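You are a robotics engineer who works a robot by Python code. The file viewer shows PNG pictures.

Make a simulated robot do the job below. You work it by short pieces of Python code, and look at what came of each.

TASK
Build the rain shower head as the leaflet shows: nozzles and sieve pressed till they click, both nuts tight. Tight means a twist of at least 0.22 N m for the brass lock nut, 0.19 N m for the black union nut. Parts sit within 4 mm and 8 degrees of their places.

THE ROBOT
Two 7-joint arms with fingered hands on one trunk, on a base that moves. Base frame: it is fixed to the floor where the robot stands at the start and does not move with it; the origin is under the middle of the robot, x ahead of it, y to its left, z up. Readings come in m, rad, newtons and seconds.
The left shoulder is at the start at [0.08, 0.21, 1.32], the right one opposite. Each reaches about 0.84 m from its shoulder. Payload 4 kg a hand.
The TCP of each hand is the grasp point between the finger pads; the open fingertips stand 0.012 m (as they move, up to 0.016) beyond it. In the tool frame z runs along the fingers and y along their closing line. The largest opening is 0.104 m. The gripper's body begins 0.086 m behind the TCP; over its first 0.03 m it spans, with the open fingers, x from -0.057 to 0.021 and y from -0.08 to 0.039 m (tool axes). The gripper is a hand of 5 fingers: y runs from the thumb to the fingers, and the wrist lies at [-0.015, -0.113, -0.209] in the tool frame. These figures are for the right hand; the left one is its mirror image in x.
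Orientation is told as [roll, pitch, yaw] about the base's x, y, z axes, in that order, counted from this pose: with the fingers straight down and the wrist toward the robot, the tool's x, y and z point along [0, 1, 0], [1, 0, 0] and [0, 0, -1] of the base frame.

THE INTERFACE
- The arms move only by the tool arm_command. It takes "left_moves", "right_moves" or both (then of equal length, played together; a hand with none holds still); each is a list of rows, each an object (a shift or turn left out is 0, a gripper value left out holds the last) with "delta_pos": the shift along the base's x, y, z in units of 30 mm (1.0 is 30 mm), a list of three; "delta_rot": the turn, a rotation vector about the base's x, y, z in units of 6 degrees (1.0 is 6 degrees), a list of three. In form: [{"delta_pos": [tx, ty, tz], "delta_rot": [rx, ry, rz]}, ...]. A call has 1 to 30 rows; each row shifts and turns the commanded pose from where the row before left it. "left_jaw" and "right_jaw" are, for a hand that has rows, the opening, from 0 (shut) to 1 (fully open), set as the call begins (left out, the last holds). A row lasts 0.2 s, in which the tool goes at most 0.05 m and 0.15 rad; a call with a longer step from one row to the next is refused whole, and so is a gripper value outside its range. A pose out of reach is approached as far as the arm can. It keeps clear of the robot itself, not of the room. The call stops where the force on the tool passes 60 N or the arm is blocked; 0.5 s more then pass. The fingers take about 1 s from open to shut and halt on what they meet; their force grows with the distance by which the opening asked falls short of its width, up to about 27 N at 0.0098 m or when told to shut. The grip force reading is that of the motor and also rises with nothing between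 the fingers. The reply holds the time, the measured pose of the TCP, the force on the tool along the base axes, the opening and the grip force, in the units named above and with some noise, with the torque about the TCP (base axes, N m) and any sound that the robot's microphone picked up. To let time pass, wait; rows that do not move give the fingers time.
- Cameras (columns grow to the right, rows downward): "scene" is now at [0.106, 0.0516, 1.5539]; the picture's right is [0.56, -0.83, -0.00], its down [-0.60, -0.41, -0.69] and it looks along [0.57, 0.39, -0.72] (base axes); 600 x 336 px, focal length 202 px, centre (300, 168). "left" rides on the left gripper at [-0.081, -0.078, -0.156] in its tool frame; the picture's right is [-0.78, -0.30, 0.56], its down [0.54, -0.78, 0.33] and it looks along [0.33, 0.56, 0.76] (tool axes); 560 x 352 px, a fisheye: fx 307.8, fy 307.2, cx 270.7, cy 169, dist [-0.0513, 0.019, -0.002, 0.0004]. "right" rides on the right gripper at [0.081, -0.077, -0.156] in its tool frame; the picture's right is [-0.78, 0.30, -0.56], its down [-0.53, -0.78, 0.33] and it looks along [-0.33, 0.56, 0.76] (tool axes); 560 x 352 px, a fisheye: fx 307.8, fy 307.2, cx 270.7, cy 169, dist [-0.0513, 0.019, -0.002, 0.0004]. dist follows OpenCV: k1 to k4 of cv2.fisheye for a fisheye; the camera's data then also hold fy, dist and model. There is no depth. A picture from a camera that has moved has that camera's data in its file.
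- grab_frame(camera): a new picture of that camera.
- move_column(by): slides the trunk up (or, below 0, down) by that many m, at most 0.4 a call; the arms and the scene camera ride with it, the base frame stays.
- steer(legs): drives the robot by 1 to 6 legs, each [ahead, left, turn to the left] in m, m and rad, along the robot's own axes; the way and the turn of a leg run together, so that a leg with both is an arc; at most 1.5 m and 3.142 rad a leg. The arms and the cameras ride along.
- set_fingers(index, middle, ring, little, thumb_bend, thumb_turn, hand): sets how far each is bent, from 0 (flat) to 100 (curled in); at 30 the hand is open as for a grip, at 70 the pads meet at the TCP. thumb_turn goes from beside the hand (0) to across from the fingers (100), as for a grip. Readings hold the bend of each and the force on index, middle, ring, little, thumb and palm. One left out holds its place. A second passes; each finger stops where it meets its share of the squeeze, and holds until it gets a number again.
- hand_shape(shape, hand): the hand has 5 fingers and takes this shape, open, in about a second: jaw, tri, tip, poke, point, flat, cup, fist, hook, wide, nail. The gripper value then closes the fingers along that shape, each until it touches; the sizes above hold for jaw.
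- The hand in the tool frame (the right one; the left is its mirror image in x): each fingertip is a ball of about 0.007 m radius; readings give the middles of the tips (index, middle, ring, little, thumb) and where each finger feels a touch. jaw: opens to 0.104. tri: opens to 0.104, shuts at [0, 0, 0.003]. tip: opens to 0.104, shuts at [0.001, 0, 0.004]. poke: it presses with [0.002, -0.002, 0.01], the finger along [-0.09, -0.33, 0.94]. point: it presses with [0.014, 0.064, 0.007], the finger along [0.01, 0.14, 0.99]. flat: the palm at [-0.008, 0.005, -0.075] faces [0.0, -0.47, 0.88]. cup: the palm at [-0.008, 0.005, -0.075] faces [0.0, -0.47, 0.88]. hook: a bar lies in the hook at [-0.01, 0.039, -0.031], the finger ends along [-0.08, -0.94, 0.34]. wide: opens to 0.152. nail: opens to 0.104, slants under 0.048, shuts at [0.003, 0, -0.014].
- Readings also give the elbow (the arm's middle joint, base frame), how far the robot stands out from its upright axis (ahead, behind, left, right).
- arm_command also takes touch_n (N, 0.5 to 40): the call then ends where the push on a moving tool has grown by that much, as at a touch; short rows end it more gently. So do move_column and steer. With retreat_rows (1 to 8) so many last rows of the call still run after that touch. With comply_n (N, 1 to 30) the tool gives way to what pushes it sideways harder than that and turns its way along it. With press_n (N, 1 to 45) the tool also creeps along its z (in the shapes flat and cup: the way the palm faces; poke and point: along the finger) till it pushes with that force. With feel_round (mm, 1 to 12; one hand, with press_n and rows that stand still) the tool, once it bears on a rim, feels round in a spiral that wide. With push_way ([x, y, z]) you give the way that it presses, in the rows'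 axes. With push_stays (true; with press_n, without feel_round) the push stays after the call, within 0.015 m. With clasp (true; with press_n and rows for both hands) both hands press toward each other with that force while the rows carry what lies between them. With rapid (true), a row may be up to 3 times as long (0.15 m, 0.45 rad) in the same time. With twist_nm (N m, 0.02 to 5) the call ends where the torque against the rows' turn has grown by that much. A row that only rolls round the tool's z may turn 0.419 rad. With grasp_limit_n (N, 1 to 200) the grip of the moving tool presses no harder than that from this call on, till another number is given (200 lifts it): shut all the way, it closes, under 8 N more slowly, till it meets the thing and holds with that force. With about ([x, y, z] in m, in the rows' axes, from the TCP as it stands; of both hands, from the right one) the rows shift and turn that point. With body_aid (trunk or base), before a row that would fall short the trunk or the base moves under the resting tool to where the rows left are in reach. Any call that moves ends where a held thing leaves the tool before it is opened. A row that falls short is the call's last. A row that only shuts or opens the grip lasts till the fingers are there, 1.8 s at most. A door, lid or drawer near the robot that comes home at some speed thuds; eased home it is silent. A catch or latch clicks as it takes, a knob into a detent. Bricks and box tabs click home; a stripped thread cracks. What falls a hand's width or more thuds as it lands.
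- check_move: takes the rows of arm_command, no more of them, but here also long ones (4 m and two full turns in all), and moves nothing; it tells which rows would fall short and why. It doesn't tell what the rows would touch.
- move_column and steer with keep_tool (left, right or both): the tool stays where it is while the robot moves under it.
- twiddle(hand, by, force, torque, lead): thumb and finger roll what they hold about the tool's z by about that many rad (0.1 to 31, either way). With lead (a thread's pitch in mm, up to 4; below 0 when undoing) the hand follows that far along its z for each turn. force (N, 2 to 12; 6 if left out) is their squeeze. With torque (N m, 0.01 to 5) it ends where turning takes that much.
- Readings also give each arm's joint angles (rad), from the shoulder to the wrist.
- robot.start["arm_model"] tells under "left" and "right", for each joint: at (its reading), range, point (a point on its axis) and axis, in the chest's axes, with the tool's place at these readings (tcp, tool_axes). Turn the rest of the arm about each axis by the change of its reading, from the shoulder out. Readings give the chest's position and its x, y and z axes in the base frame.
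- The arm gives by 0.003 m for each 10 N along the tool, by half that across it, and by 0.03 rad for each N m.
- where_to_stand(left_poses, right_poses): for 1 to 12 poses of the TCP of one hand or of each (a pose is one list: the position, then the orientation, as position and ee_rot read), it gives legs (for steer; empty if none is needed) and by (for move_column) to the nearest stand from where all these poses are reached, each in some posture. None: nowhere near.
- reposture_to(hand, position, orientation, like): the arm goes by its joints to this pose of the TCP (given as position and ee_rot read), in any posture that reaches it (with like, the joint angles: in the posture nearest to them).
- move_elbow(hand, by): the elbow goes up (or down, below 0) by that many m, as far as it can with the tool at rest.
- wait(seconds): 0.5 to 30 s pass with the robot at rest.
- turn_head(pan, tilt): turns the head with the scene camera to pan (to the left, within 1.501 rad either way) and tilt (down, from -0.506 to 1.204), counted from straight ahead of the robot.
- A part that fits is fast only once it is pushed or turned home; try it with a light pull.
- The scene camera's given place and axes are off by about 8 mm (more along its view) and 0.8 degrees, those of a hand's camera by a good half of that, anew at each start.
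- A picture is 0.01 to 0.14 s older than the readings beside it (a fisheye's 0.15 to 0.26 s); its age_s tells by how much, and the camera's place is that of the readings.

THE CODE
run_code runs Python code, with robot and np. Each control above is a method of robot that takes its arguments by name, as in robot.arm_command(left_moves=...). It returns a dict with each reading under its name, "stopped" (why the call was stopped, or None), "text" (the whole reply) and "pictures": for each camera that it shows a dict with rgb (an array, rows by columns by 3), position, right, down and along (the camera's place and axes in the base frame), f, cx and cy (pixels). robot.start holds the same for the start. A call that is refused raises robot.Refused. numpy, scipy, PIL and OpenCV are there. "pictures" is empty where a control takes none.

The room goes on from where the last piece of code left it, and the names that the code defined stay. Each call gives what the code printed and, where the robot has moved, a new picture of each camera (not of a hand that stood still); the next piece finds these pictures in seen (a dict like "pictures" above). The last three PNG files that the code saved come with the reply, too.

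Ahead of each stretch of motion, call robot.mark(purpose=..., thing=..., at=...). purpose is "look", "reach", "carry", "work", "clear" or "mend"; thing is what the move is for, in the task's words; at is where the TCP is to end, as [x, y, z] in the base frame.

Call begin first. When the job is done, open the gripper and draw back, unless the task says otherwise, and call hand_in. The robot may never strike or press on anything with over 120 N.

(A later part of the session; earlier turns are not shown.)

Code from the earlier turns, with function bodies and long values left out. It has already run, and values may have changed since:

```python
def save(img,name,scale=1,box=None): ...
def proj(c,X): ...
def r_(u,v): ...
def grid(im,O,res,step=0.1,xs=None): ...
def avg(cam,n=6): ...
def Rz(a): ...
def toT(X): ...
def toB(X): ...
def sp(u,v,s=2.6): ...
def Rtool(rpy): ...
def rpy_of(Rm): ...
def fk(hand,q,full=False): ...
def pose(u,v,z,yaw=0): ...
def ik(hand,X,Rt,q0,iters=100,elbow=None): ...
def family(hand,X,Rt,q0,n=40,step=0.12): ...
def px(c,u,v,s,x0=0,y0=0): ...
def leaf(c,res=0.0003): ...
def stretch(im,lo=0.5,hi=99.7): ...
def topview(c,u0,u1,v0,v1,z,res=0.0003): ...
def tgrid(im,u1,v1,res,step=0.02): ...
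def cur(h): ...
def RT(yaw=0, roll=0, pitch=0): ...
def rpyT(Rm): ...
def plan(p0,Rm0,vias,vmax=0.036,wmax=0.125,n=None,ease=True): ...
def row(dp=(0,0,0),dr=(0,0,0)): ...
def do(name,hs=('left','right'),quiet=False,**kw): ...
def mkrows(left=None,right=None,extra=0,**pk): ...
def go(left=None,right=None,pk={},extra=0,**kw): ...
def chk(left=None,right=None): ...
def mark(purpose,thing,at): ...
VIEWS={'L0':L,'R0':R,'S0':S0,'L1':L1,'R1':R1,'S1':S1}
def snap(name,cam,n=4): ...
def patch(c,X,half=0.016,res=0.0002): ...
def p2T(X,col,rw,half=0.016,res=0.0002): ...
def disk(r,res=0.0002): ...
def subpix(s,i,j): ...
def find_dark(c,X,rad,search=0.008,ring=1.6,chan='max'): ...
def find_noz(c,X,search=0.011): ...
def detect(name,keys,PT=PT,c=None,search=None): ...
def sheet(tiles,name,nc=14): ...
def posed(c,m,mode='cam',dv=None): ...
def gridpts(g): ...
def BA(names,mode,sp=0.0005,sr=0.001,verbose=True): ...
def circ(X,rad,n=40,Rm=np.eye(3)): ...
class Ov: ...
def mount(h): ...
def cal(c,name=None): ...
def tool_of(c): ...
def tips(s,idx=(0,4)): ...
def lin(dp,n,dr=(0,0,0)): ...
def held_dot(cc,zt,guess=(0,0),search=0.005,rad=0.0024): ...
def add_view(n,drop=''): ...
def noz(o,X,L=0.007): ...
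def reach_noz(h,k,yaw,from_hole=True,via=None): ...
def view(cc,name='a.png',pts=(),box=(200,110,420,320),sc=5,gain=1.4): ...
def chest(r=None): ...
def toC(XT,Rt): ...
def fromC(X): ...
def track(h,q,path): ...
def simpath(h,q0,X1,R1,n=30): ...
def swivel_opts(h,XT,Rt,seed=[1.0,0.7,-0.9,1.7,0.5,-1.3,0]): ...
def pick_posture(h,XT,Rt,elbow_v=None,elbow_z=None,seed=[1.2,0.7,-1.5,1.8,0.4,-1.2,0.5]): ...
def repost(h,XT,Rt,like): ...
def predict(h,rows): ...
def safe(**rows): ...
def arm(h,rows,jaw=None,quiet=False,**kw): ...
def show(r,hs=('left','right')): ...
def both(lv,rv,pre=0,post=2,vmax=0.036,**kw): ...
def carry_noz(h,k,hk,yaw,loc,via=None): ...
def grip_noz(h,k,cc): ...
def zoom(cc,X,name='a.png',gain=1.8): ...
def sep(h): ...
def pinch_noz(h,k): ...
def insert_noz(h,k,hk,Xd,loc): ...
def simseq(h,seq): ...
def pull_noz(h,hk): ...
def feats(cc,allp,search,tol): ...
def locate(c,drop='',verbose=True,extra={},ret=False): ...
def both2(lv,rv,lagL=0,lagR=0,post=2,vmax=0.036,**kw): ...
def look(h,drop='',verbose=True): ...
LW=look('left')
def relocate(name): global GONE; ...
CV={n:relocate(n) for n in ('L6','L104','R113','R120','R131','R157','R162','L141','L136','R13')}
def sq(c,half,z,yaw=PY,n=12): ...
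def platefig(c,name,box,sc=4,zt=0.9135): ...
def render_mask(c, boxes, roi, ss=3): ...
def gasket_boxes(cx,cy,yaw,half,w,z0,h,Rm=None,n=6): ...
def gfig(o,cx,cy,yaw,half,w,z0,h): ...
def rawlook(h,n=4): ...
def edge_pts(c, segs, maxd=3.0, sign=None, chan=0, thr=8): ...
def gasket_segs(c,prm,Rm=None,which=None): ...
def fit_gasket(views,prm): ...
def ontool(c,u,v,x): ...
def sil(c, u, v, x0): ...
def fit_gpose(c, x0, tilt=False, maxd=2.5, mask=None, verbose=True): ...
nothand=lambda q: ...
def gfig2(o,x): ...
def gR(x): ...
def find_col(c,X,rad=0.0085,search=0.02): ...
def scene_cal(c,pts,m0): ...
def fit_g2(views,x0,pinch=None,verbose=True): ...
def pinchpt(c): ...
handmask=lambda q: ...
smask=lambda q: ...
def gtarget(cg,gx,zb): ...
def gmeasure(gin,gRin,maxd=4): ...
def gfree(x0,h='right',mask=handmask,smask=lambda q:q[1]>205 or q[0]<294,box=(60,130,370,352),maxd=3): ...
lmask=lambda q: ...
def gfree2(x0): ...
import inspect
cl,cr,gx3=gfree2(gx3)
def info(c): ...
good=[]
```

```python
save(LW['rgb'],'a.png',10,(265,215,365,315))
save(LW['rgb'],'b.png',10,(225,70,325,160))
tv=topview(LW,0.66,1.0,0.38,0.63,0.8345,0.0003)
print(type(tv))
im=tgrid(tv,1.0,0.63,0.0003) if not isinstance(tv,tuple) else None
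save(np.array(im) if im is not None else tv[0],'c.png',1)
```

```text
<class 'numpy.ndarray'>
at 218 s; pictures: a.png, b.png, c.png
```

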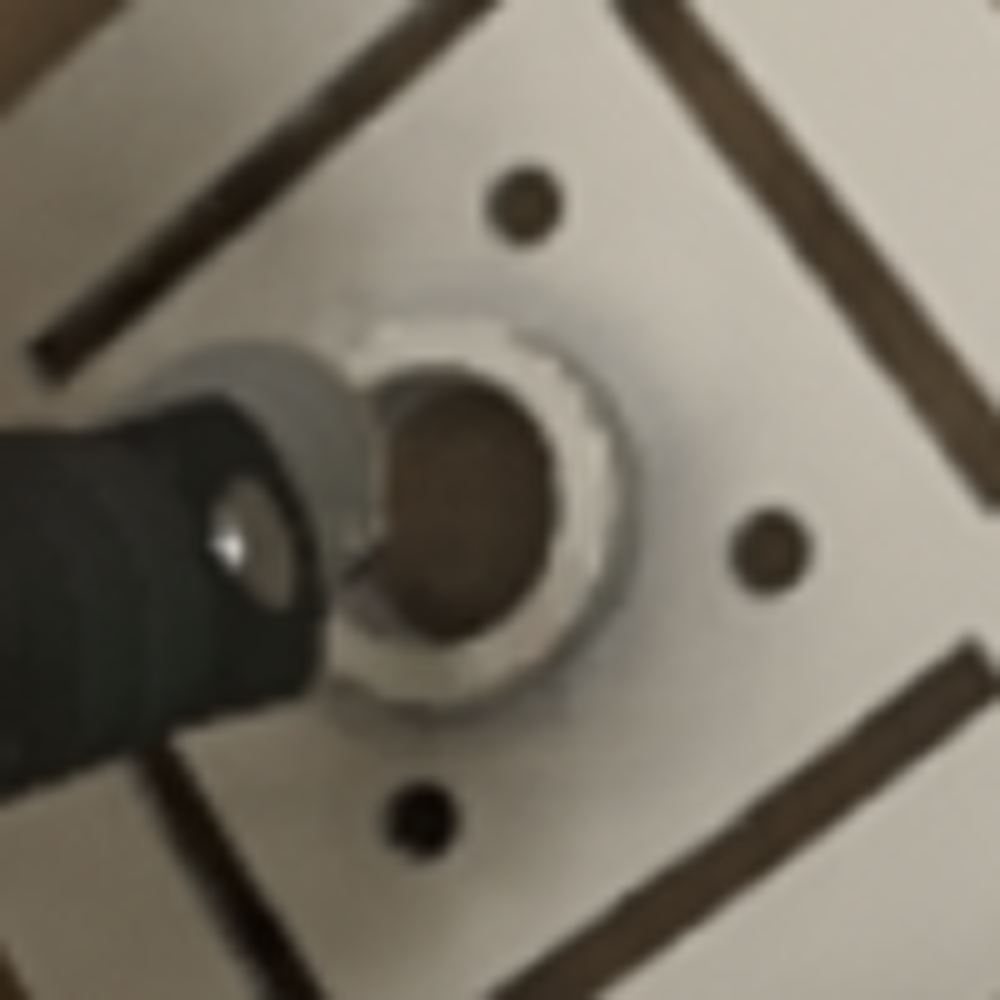

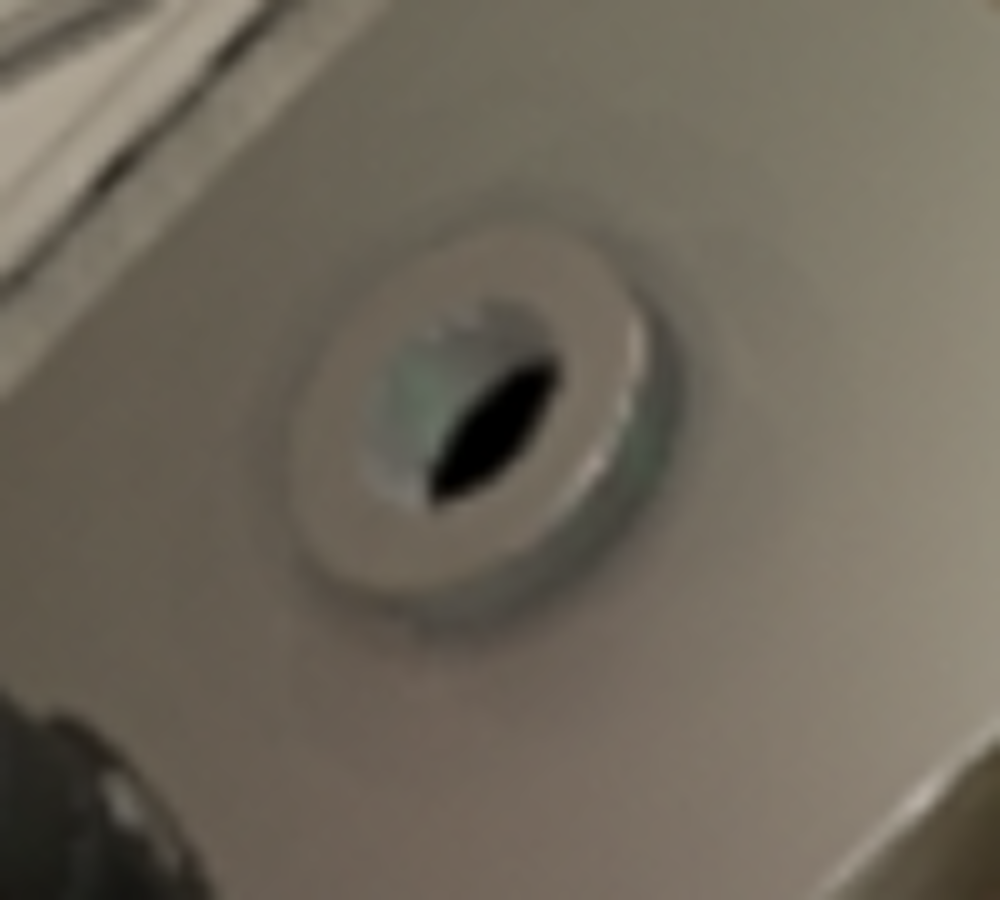

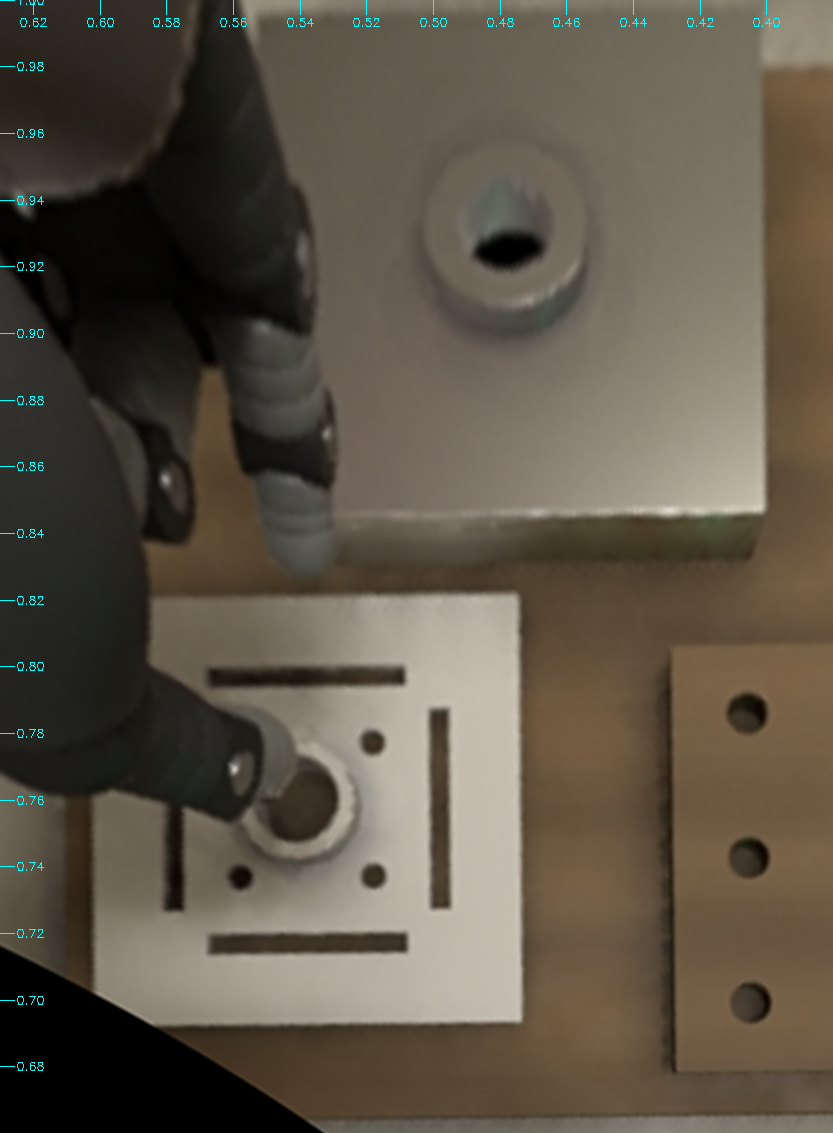

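```python
for X in [(0.777,0.518),(0.737,0.518),(0.737,0.558)]:
    try: print(find_dark(LW,np.array([X[0],X[1],0.8345]),0.0035))
    except Exception as e: print('err',e)
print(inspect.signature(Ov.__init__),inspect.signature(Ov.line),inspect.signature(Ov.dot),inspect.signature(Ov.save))
for yaw in (60,75,90):
    print('right yaw',yaw)
    print(simseq('right',[(np.array([0.84,0.06,0.92]),RT((47+yaw)/2)),(np.array([0.862,0.134,0.88]),RT(yaw)),(np.array([0.862,0.134,0.846]),RT(yaw))]))
for yaw in (0,-15,-30):
    print('left yaw',yaw)
    print(simseq('left',[(np.array([0.712,0.225,0.89]),RT(0)),(np.array([0.757,0.538,0.90]),RT(yaw)),(np.array([0.757,0.538,0.847]),RT(yaw)),(np.array([0.757,0.50,0.94]),RT(yaw)),(np.array([0.774,0.134,0.94]),RT(yaw)),(np.array([0.774,0.134,0.87]),RT(yaw))]))
```

```text
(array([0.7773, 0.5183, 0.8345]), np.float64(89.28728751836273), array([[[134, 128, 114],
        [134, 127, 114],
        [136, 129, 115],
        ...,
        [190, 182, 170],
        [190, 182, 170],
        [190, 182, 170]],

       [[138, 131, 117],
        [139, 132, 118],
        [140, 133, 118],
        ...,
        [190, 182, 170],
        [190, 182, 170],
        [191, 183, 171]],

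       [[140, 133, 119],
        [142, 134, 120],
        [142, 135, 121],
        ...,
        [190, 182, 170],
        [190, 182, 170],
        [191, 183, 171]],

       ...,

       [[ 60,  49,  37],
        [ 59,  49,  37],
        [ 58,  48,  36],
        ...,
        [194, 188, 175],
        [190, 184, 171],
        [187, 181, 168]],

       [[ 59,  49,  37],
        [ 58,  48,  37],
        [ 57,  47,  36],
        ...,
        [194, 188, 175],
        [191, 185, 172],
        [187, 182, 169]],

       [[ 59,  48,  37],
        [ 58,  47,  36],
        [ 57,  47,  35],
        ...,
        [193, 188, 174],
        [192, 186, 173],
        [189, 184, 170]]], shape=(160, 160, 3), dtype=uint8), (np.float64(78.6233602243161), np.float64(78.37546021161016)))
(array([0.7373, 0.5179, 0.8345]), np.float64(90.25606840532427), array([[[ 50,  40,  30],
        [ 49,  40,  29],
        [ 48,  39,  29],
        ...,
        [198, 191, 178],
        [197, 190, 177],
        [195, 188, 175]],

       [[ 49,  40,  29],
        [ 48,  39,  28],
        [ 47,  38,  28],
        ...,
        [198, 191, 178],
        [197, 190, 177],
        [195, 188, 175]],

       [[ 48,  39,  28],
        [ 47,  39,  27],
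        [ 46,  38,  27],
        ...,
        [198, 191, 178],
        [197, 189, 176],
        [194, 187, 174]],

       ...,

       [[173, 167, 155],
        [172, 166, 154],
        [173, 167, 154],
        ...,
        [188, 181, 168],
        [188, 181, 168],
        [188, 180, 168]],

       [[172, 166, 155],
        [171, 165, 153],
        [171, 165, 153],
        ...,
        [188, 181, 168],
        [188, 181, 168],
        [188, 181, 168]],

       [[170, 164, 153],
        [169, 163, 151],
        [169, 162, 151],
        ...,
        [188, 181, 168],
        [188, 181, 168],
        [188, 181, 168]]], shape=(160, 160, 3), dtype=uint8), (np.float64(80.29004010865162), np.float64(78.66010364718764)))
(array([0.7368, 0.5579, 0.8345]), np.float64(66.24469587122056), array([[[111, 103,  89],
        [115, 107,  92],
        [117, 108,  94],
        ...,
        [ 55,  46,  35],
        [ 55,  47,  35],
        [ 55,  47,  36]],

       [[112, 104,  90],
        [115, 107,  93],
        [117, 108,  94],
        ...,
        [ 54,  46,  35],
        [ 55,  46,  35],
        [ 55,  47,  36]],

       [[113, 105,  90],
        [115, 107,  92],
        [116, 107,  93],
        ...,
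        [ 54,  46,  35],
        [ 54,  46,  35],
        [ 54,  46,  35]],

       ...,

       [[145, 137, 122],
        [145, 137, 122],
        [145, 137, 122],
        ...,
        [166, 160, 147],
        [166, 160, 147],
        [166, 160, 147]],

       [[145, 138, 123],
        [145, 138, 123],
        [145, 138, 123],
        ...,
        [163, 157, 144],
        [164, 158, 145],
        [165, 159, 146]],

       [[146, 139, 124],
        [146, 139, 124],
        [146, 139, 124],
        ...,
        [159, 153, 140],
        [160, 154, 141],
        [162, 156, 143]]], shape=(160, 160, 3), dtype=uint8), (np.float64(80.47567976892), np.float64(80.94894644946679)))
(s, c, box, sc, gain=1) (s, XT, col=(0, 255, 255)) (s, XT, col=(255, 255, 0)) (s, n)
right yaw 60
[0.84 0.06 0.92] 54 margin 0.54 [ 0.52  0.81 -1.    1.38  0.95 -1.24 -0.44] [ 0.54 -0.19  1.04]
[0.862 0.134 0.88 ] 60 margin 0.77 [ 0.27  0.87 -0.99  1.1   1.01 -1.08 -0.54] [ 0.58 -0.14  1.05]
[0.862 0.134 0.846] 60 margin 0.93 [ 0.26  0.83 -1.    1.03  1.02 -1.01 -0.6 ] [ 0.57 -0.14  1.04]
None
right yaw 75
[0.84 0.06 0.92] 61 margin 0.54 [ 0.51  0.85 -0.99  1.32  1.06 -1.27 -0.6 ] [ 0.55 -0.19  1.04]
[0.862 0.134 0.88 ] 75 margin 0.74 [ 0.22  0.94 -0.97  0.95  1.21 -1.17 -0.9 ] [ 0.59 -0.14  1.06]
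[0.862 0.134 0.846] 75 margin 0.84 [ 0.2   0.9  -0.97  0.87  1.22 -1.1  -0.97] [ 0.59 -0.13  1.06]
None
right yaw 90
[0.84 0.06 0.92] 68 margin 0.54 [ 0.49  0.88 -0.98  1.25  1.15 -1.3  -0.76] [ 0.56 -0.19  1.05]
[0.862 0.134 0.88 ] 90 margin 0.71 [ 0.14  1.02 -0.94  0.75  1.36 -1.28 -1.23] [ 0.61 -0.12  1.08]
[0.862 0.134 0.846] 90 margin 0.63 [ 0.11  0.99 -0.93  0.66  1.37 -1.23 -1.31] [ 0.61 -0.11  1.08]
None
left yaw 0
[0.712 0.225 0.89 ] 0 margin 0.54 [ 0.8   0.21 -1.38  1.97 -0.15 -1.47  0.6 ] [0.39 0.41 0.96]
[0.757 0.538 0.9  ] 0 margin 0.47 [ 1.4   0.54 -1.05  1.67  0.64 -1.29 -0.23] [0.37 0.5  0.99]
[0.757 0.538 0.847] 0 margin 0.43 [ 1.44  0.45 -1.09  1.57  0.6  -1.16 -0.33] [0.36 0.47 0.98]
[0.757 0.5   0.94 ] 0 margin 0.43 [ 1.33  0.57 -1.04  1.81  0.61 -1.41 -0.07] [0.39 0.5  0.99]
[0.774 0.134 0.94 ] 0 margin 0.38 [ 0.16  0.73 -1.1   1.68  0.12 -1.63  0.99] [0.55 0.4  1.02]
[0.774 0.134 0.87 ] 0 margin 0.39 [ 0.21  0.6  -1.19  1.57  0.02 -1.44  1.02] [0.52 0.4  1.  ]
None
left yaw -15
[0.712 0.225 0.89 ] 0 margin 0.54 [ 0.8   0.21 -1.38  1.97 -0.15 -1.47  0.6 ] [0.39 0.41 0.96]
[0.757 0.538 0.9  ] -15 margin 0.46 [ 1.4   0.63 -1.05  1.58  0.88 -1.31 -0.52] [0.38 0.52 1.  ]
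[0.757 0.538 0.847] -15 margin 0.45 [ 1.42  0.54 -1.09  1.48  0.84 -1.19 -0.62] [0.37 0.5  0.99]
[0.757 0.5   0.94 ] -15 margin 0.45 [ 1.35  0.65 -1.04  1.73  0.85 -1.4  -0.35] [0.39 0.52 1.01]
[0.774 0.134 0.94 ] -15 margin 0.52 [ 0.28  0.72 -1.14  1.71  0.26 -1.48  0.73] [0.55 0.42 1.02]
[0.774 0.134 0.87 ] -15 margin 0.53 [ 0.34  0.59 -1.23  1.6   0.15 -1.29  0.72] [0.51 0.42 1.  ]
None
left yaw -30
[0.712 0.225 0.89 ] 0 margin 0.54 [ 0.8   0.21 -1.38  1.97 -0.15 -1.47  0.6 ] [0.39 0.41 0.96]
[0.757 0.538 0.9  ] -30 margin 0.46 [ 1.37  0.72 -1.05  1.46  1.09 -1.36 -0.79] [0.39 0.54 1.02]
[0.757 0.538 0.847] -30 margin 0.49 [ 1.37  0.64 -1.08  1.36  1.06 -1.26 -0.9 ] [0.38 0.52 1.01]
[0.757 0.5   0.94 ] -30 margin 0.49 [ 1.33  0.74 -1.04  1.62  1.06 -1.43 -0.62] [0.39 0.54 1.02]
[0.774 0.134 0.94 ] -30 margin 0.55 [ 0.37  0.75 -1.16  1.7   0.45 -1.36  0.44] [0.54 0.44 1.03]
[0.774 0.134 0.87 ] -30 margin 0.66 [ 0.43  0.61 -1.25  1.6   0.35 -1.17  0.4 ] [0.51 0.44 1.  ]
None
at 218 s; pictures: none, as the robot has not moved
```

```python
mark('mend','black gasket frame',np.array([0.866,0.142,0.872]))
lv=[(np.array([0.712,0.222,0.875]),RT(0)),(np.array([0.715,0.25,0.905]),RT(-5))]
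rv=[(np.array([0.835,0.05,0.935]),RT(61)),(np.array([0.866,0.130,0.895]),RT(73)),(np.array([0.866,0.142,0.868]),RT(75))]
r=both2(lv,rv,post=3)
print(cur('left')[0],cur('right')[0],r['stopped'],r['left_joint angles'])
cr=look('right'); cl=look('left')
o=Ov(cr,(100,60,400,352),3); 
o.line(sq(np.array(gx3[:2]),0.071,0.858)); o.save('a.png')
save(cl['rgb'],'b.png',2)
print(tool_of(cr)[0])
```

```text
WARN q2 low 0.14953493538364357
t=220.0  
  L [0.7161 0.2493 0.9035] [ 0.1  0.1 -4.8] F [0.2 0.1 0.5] T [-0.01  0.01 -0.01] w 0.0057 g 0.2 elb [0.39 0.41 0.95] q [ 0.93  0.21 -1.37  2.03 -0.04 -1.47  0.41]
  R [0.867  0.1425 0.869 ] [-0.1  0.1 75.1] F [-0.3 -0.2  0.1] T [-0.   -0.01 -0.02] w 0.0158 g 0.0 elb [ 0.6  -0.13  1.06] q [ 0.19  0.93 -0.95  0.92  1.2  -1.14 -0.91]
[0.7161 0.2493 0.9035] [0.867  0.1425 0.869 ] None [0.927, 0.211, -1.37, 2.032, -0.042, -1.471, 0.41]
locate 16 rms 0.40 [-0.8 -0.5 -0.6] [-0.01  0.07 -0.48]
locate 16 rms 0.34 [0.9 0.3 1.2] [0.03 0.05 0.06]
[0.8662 0.142  0.8684]
at 220 s; pictures: scene, right, left, a.png, b.png
```

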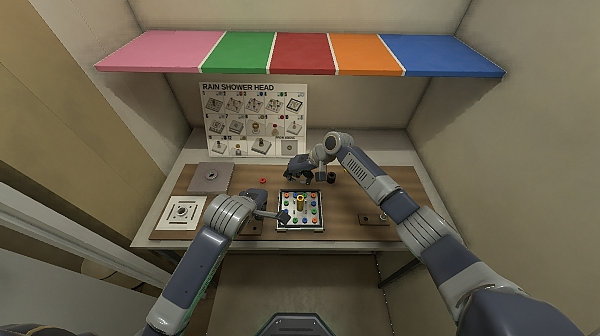

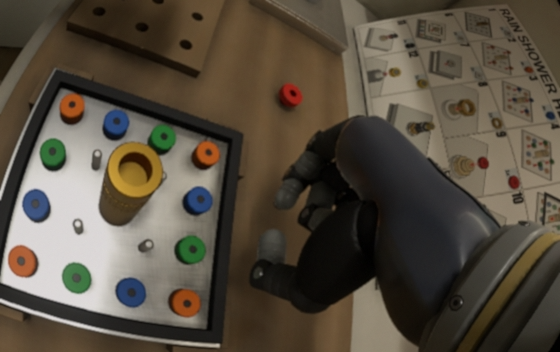

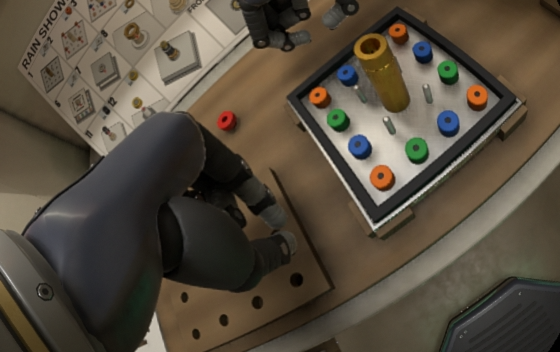

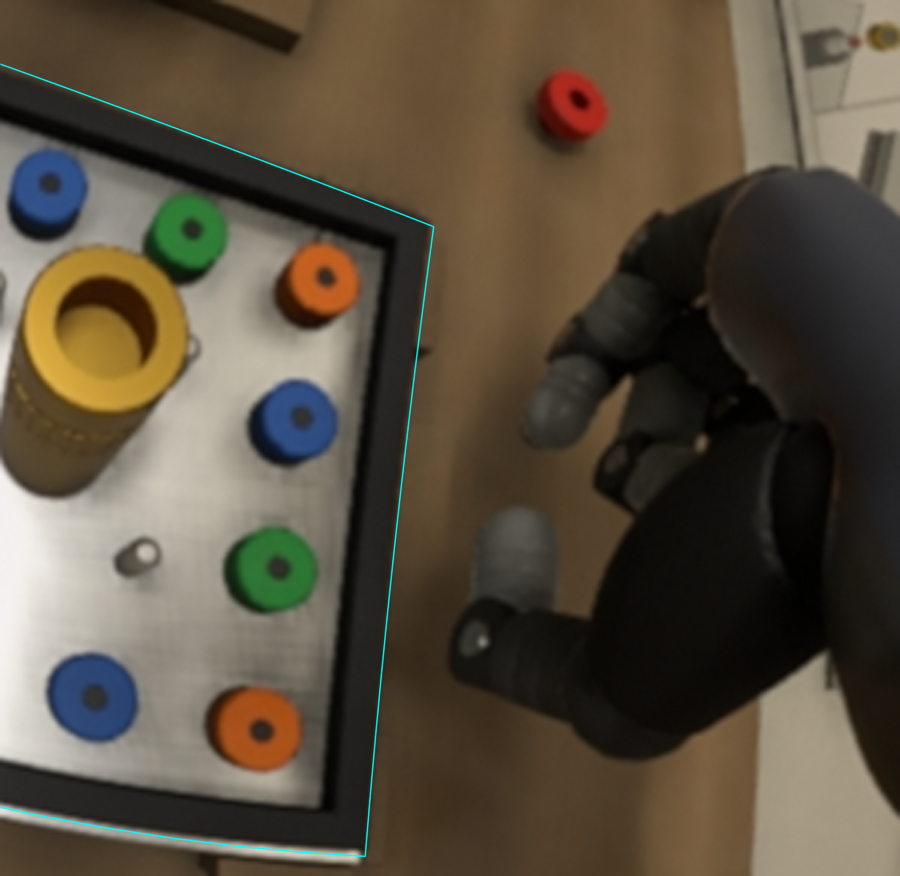

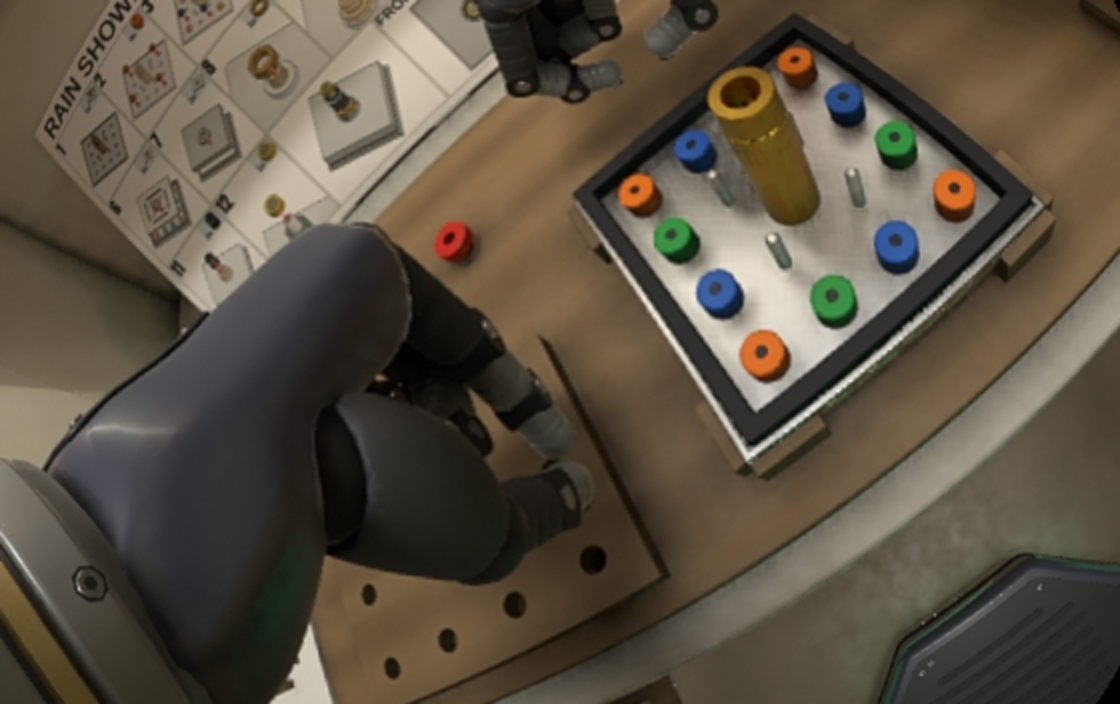

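```python
mark('mend','black gasket frame',np.array([0.853,0.138,0.8455]))
p,Rm=cur('right'); X=tool_of(cr)[0]; off=X-p
rows=plan(p,Rm,[(np.array([0.8635,0.138,0.8455])-off,RT(86))],vmax=0.012)+[row()]*2
r=arm('right',rows)
cr=look('right'); print(tool_of(cr)[0])
cl=look('left')
save(cr['rgb'],'a.png',4,(150,110,350,330)); save(cl['rgb'],'b.png',5,(230,0,420,130))
```

```text
t=221.3  
  R [0.8634 0.1377 0.8452] [ 0.2  0.2 85.8] F [-0.3  0.1 -0.2] T [-0.03  0.    0.02] w 0.0158 g 0.1 elb [ 0.6  -0.11  1.07] q [ 0.13  0.96 -0.92  0.74  1.31 -1.2  -1.2 ]
locate 12 rms 0.48 [-0.5  0.4  0.7] [0.18 0.11 0.09]
[0.8629 0.1381 0.8459]
locate 16 rms 0.32 [1.1 0.4 1.1] [0.04 0.06 0.06]
at 221 s; pictures: scene, right, a.png, b.png
```

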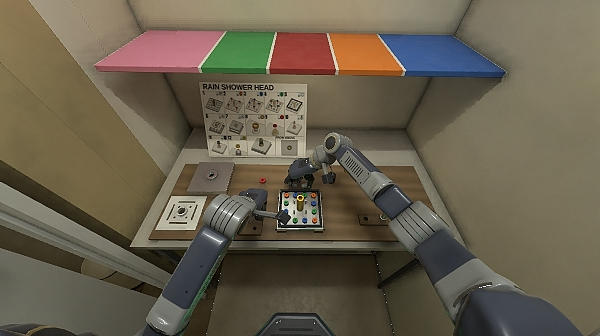

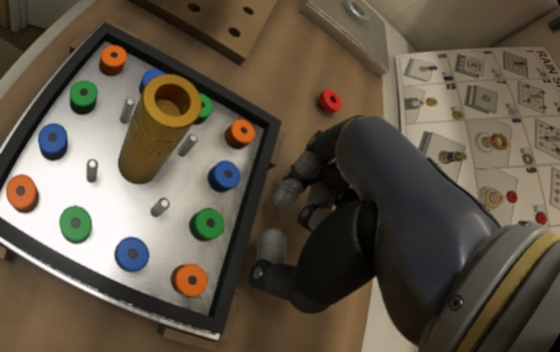

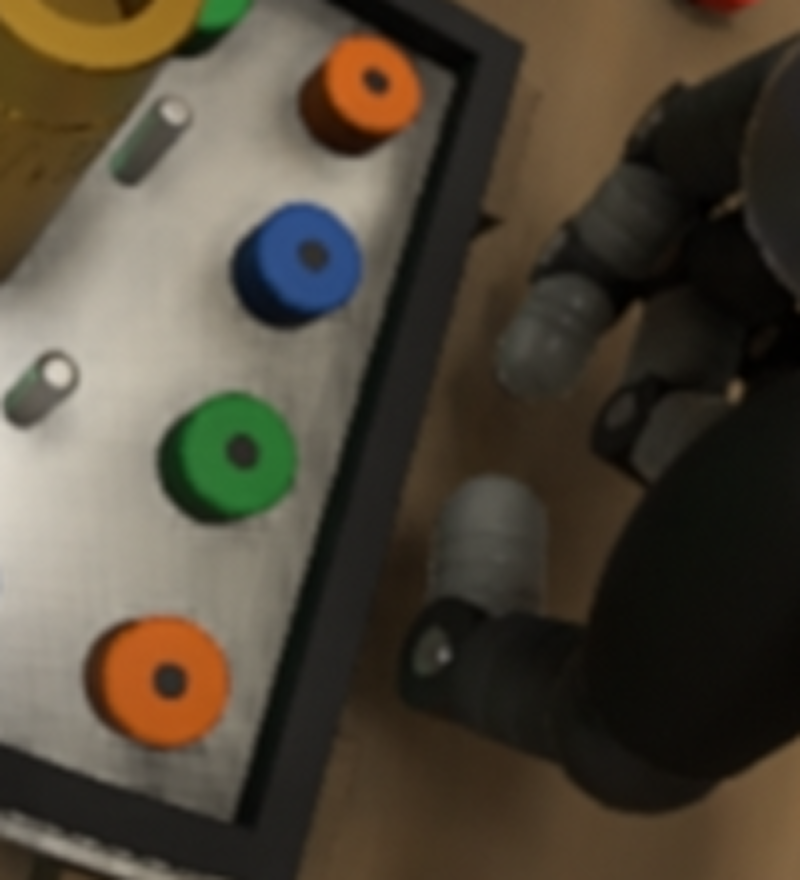

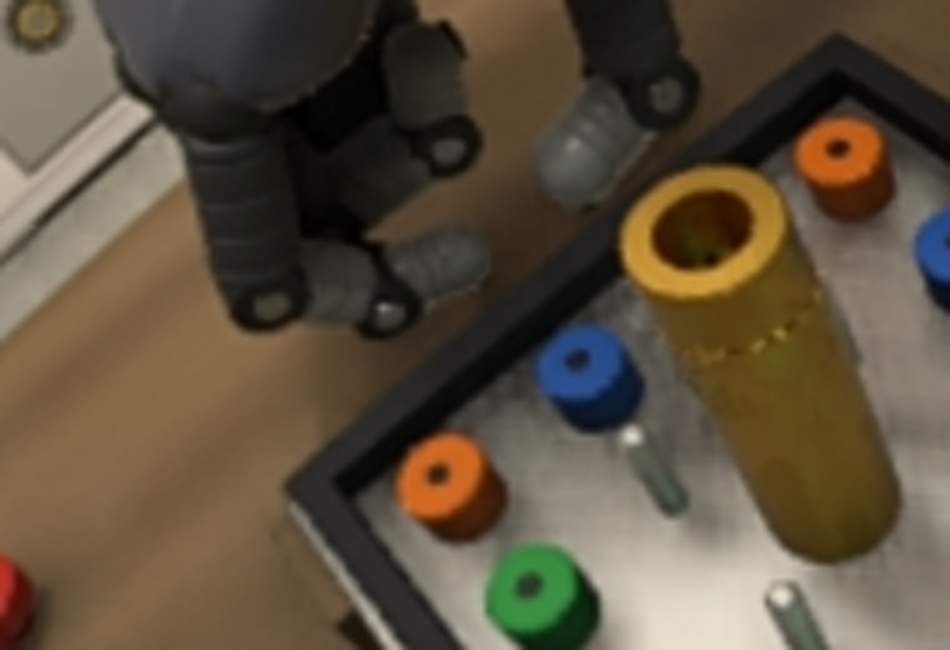

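```python
r=arm('right',lin((-0.0105,0,0),6)+[row()]*2,touch_n=2.5)
print(r['right_finger forces'],r['right_touch'],[l for l in r['text'].split('\n') if 'heard' in l])
cl,cr,gx3=gfree2(gx3)
print(tool_of(cr)[0])
save(cr['rgb'],'a.png',4,(150,110,350,345)); save(cl['rgb'],'b.png',4,(270,0,540,245))
```

```text
t=223.1  
  R [0.8523 0.1375 0.8459] [ 0.2  0.2 85.7] F [ 2.1 -0.7 -0.6] T [0.   0.05 0.  ] w 0.0154 g 0.0 elb [ 0.6  -0.12  1.06] q [ 0.17  0.93 -0.93  0.82  1.28 -1.21 -1.16]
[0.0, 0.0, 0.1, 0.0, 1.5, 0.1] [None, None, None, None, [0.0074, -0.0126, -0.0078]] []
locate 16 rms 0.33 [0.9 0.2 1.2] [0.05 0.08 0.07]
locate 14 rms 0.44 [ 0.1 -0.3  0.5] [0.09 0.14 0.04]
[77, 103] med 0.31 [0.7734 0.1329 0.8472] [ 0.9611  0.9068 -0.2529]
off [-0.0008 -0.001   0.8472]
NL [-0.0011 -0.0012  0.848 ]
NR [-0.0006 -0.0012  0.8458]
FL [-0.0011 -0.0008  0.8487]
FR [-0.0006 -0.0007  0.8464]
[0.8524 0.1372 0.8464]
at 223 s; pictures: scene, right, a.png, b.png
```

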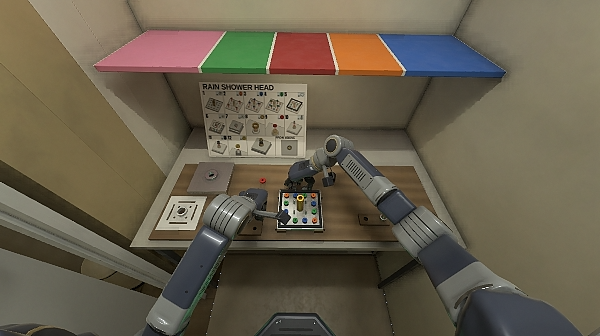

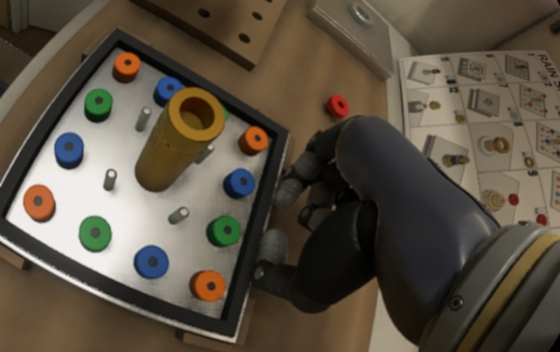

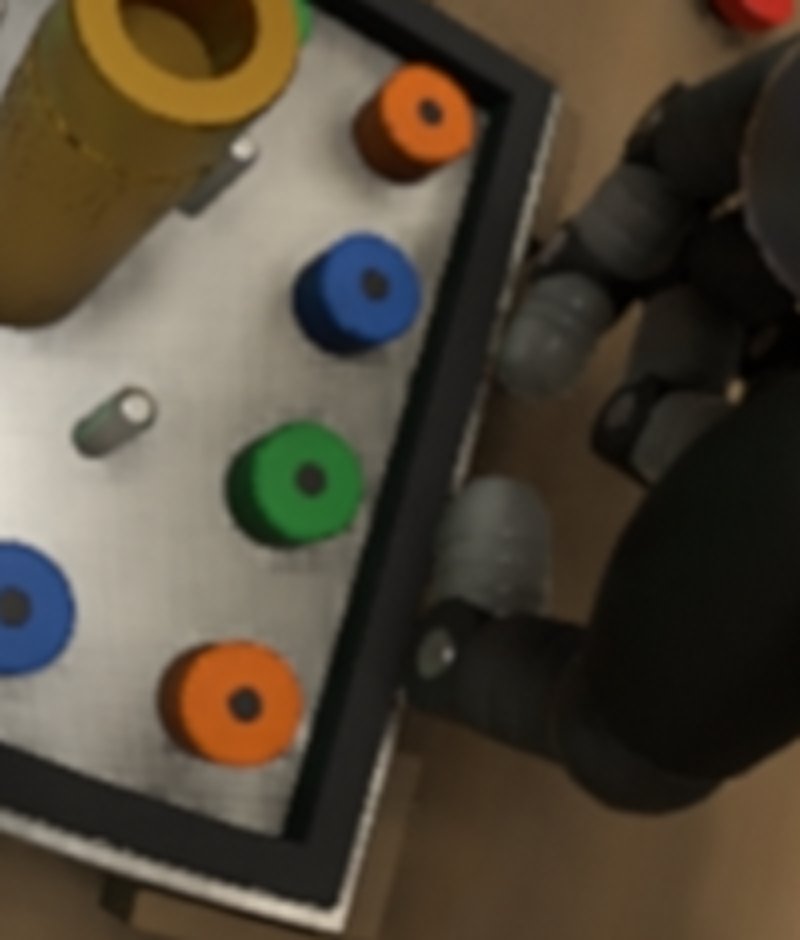

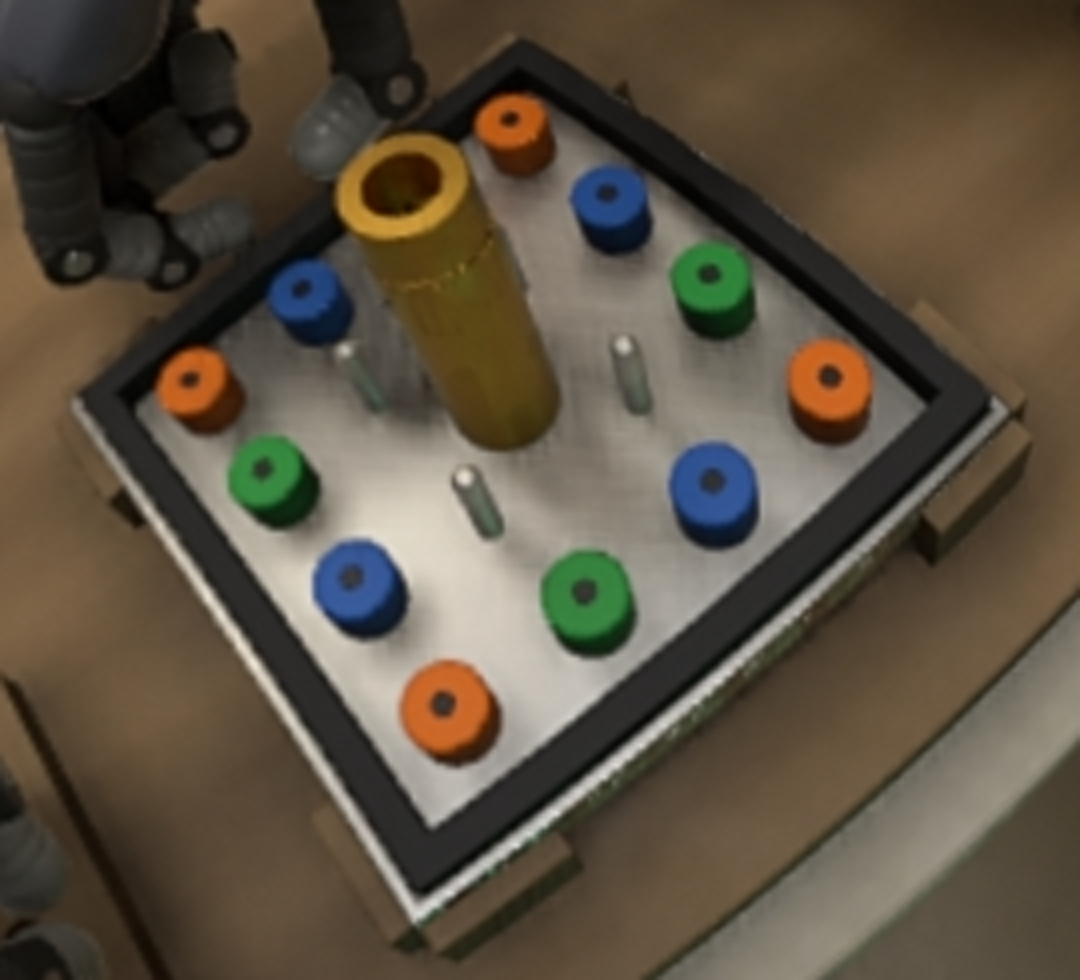

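```python
mark('clear','black gasket frame',np.array([0.775,-0.042,0.95]))
p,Rm=cur('right')
rows=plan(p,Rm,[(np.array([0.862,0.136,0.858]),RT(85)),(np.array([0.862,0.11,0.905]),RT(76)),(np.array([0.825,0.02,0.945]),RT(58)),(np.array([0.775,-0.042,0.95]),RT(47))],vmax=0.04)+[row()]*3
r=arm('right',rows)
cl,cr,gx3=gfree2(gx3)
save(cr['rgb'],'a.png',5,(70,10,260,180)); save(cl['rgb'],'b.png',4,(270,0,540,245))
```

```text
t=225.4  
  R [ 0.7763 -0.0429  0.9501] [ 0.1 -0.1 47.1] F [-0.1 -0.2  0.2] T [ 0.01 -0.01  0.  ] w 0.0147 g 0.2 elb [ 0.46 -0.22  1.01] q [ 0.92  0.67 -1.    1.73  0.94 -1.48 -0.48]
locate 16 rms 0.35 [1.  0.4 1. ] [0.04 0.06 0.07]
locate 10 rms 0.20 [ 1.7 -1.   0.9] [ 0.04 -0.09  0.19]
[100, 104] med 0.22 [0.7733 0.1338 0.8474] [ 0.8744  0.1684 -0.1239]
off [-0.001  -0.0001  0.8474]
NL [-0.0011 -0.0002  0.8475]
NR [-0.0008 -0.0002  0.8471]
FL [-0.0011  0.      0.8478]
FR [-0.0008  0.      0.8474]
at 225 s; pictures: scene, right, a.png, b.png
```

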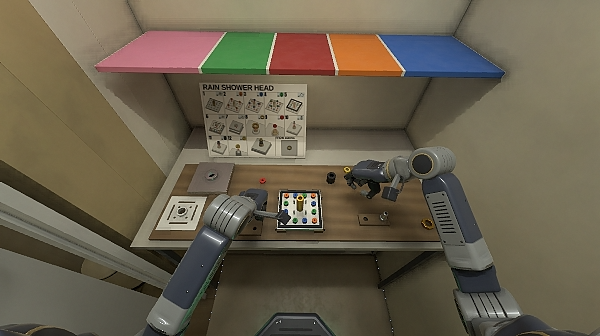

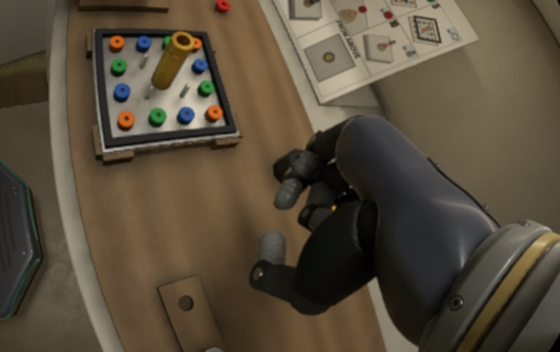

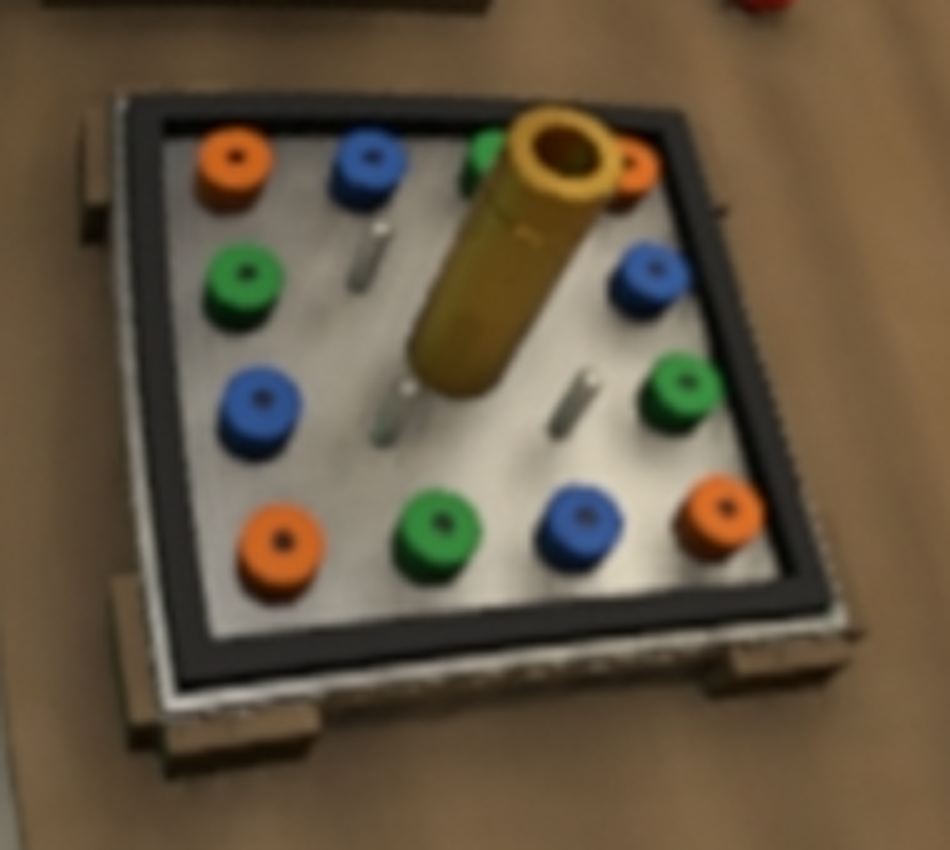

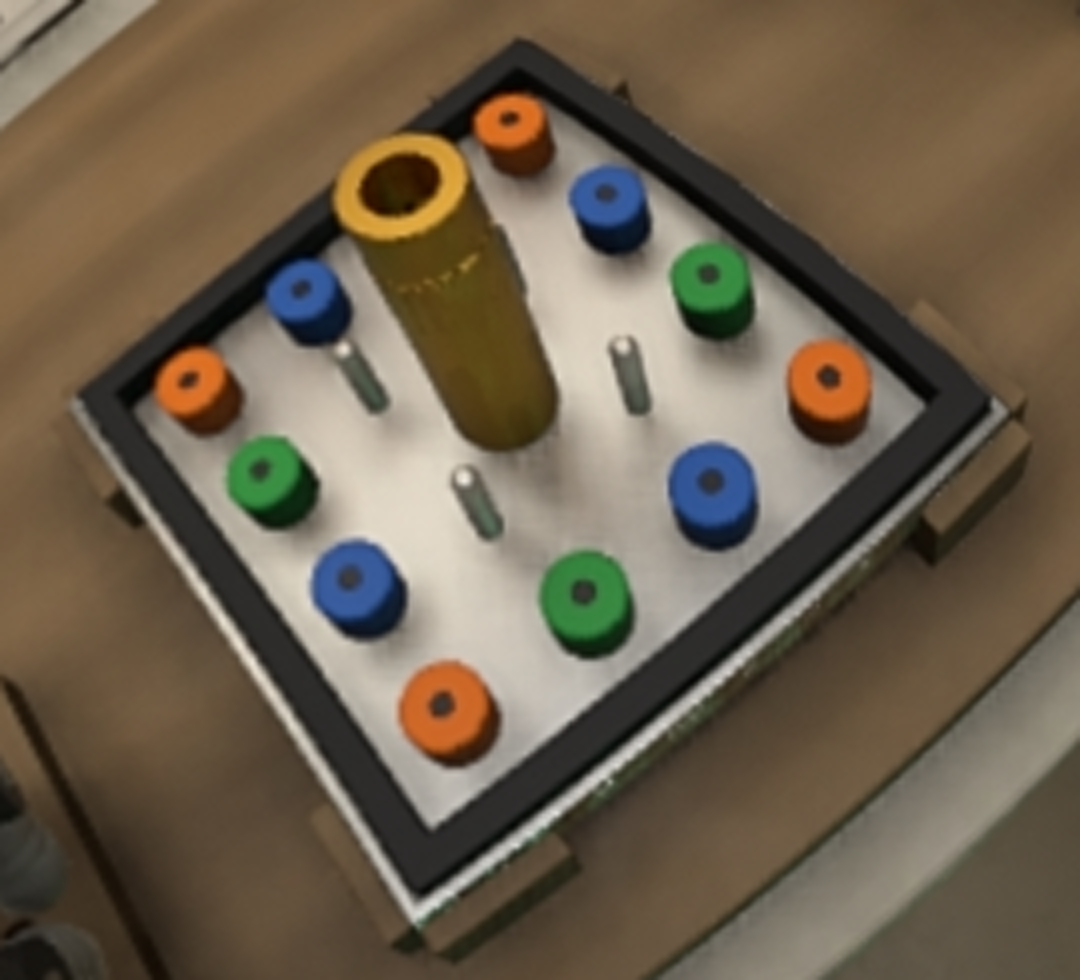

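```python
CV['Lg']=cl; CV['Rg']=cr
WP=np.array([0.7571,0.5381]); WY=0.65
mark('reach','white spreader plate',np.array([WP[0],WP[1],0.885]))
r=do('move_elbow',hs=['left'],hand='left',by=0.04)
r=do('hand_shape',hs=['left'],shape='tri',hand='left')
print(r['left_fingertips'])
p,Rm=cur('left')
rows=plan(p,Rm,[(np.array([0.735,0.40,0.915]),RT(-12)),(np.array([WP[0],WP[1]-0.004,0.90]),RT(-20)),(np.array([WP[0],WP[1],0.88]),RT(-20))],vmax=0.04)+[row()]*3
r=arm('left',rows,jaw=0.48)
print(r['left_fingertips'],r['left_bend'])
cl=look('left')
save(cl['rgb'],'a.png',2)
```

```text
t=226.4  
  L [0.7161 0.2495 0.9032] [ 0.1 -0.1 -4.7] F [0.5 0.9 0.1] T [-0.01  0.   -0.03] w 0.0057 g 0.0 elb [0.43 0.49 0.99] q [ 1.    0.52 -1.64  2.03  0.12 -1.45  0.73]
t=227.3  
  L [0.7159 0.2491 0.9034] [-0.1  0.1 -4.9] F [ 0.6  0.1 -0.1] T [0.02 0.   0.01] w 0.0965 g 0.1 elb [0.43 0.49 0.99] q [ 1.    0.52 -1.63  2.03  0.12 -1.45  0.72]
[[-0.0081, 0.0536, 0.0042], [0.0097, 0.056, 0.0039], [0.0253, -0.0074, -0.0557], [0.0362, -0.0081, -0.0625], [0.0002, -0.0583, 0.0019]]
t=230.6  
  L [0.7567 0.5381 0.8793] [ -0.2  -0.1 -20.2] F [-0.5  0.2  0.2] T [0.   0.01 0.02] w 0.0498 g 0.0 elb [0.35 0.59 1.07] q [ 1.54  0.92 -1.49  1.52  1.2  -1.02 -0.48]
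[[-0.0085, 0.0326, 0.0044], [0.0099, 0.0319, 0.0031], [0.0256, -0.0069, -0.055], [0.0362, -0.0081, -0.0625], [-0.0002, -0.0322, 0.0021]] [51.0, 51.0, 95.0, 96.0, 50.0, 100.0]
locate 10 rms 0.15 [ 0.   1.1 -0.9] [-0.31  0.01 -0.04]
at 231 s; pictures: scene, left, a.png
```

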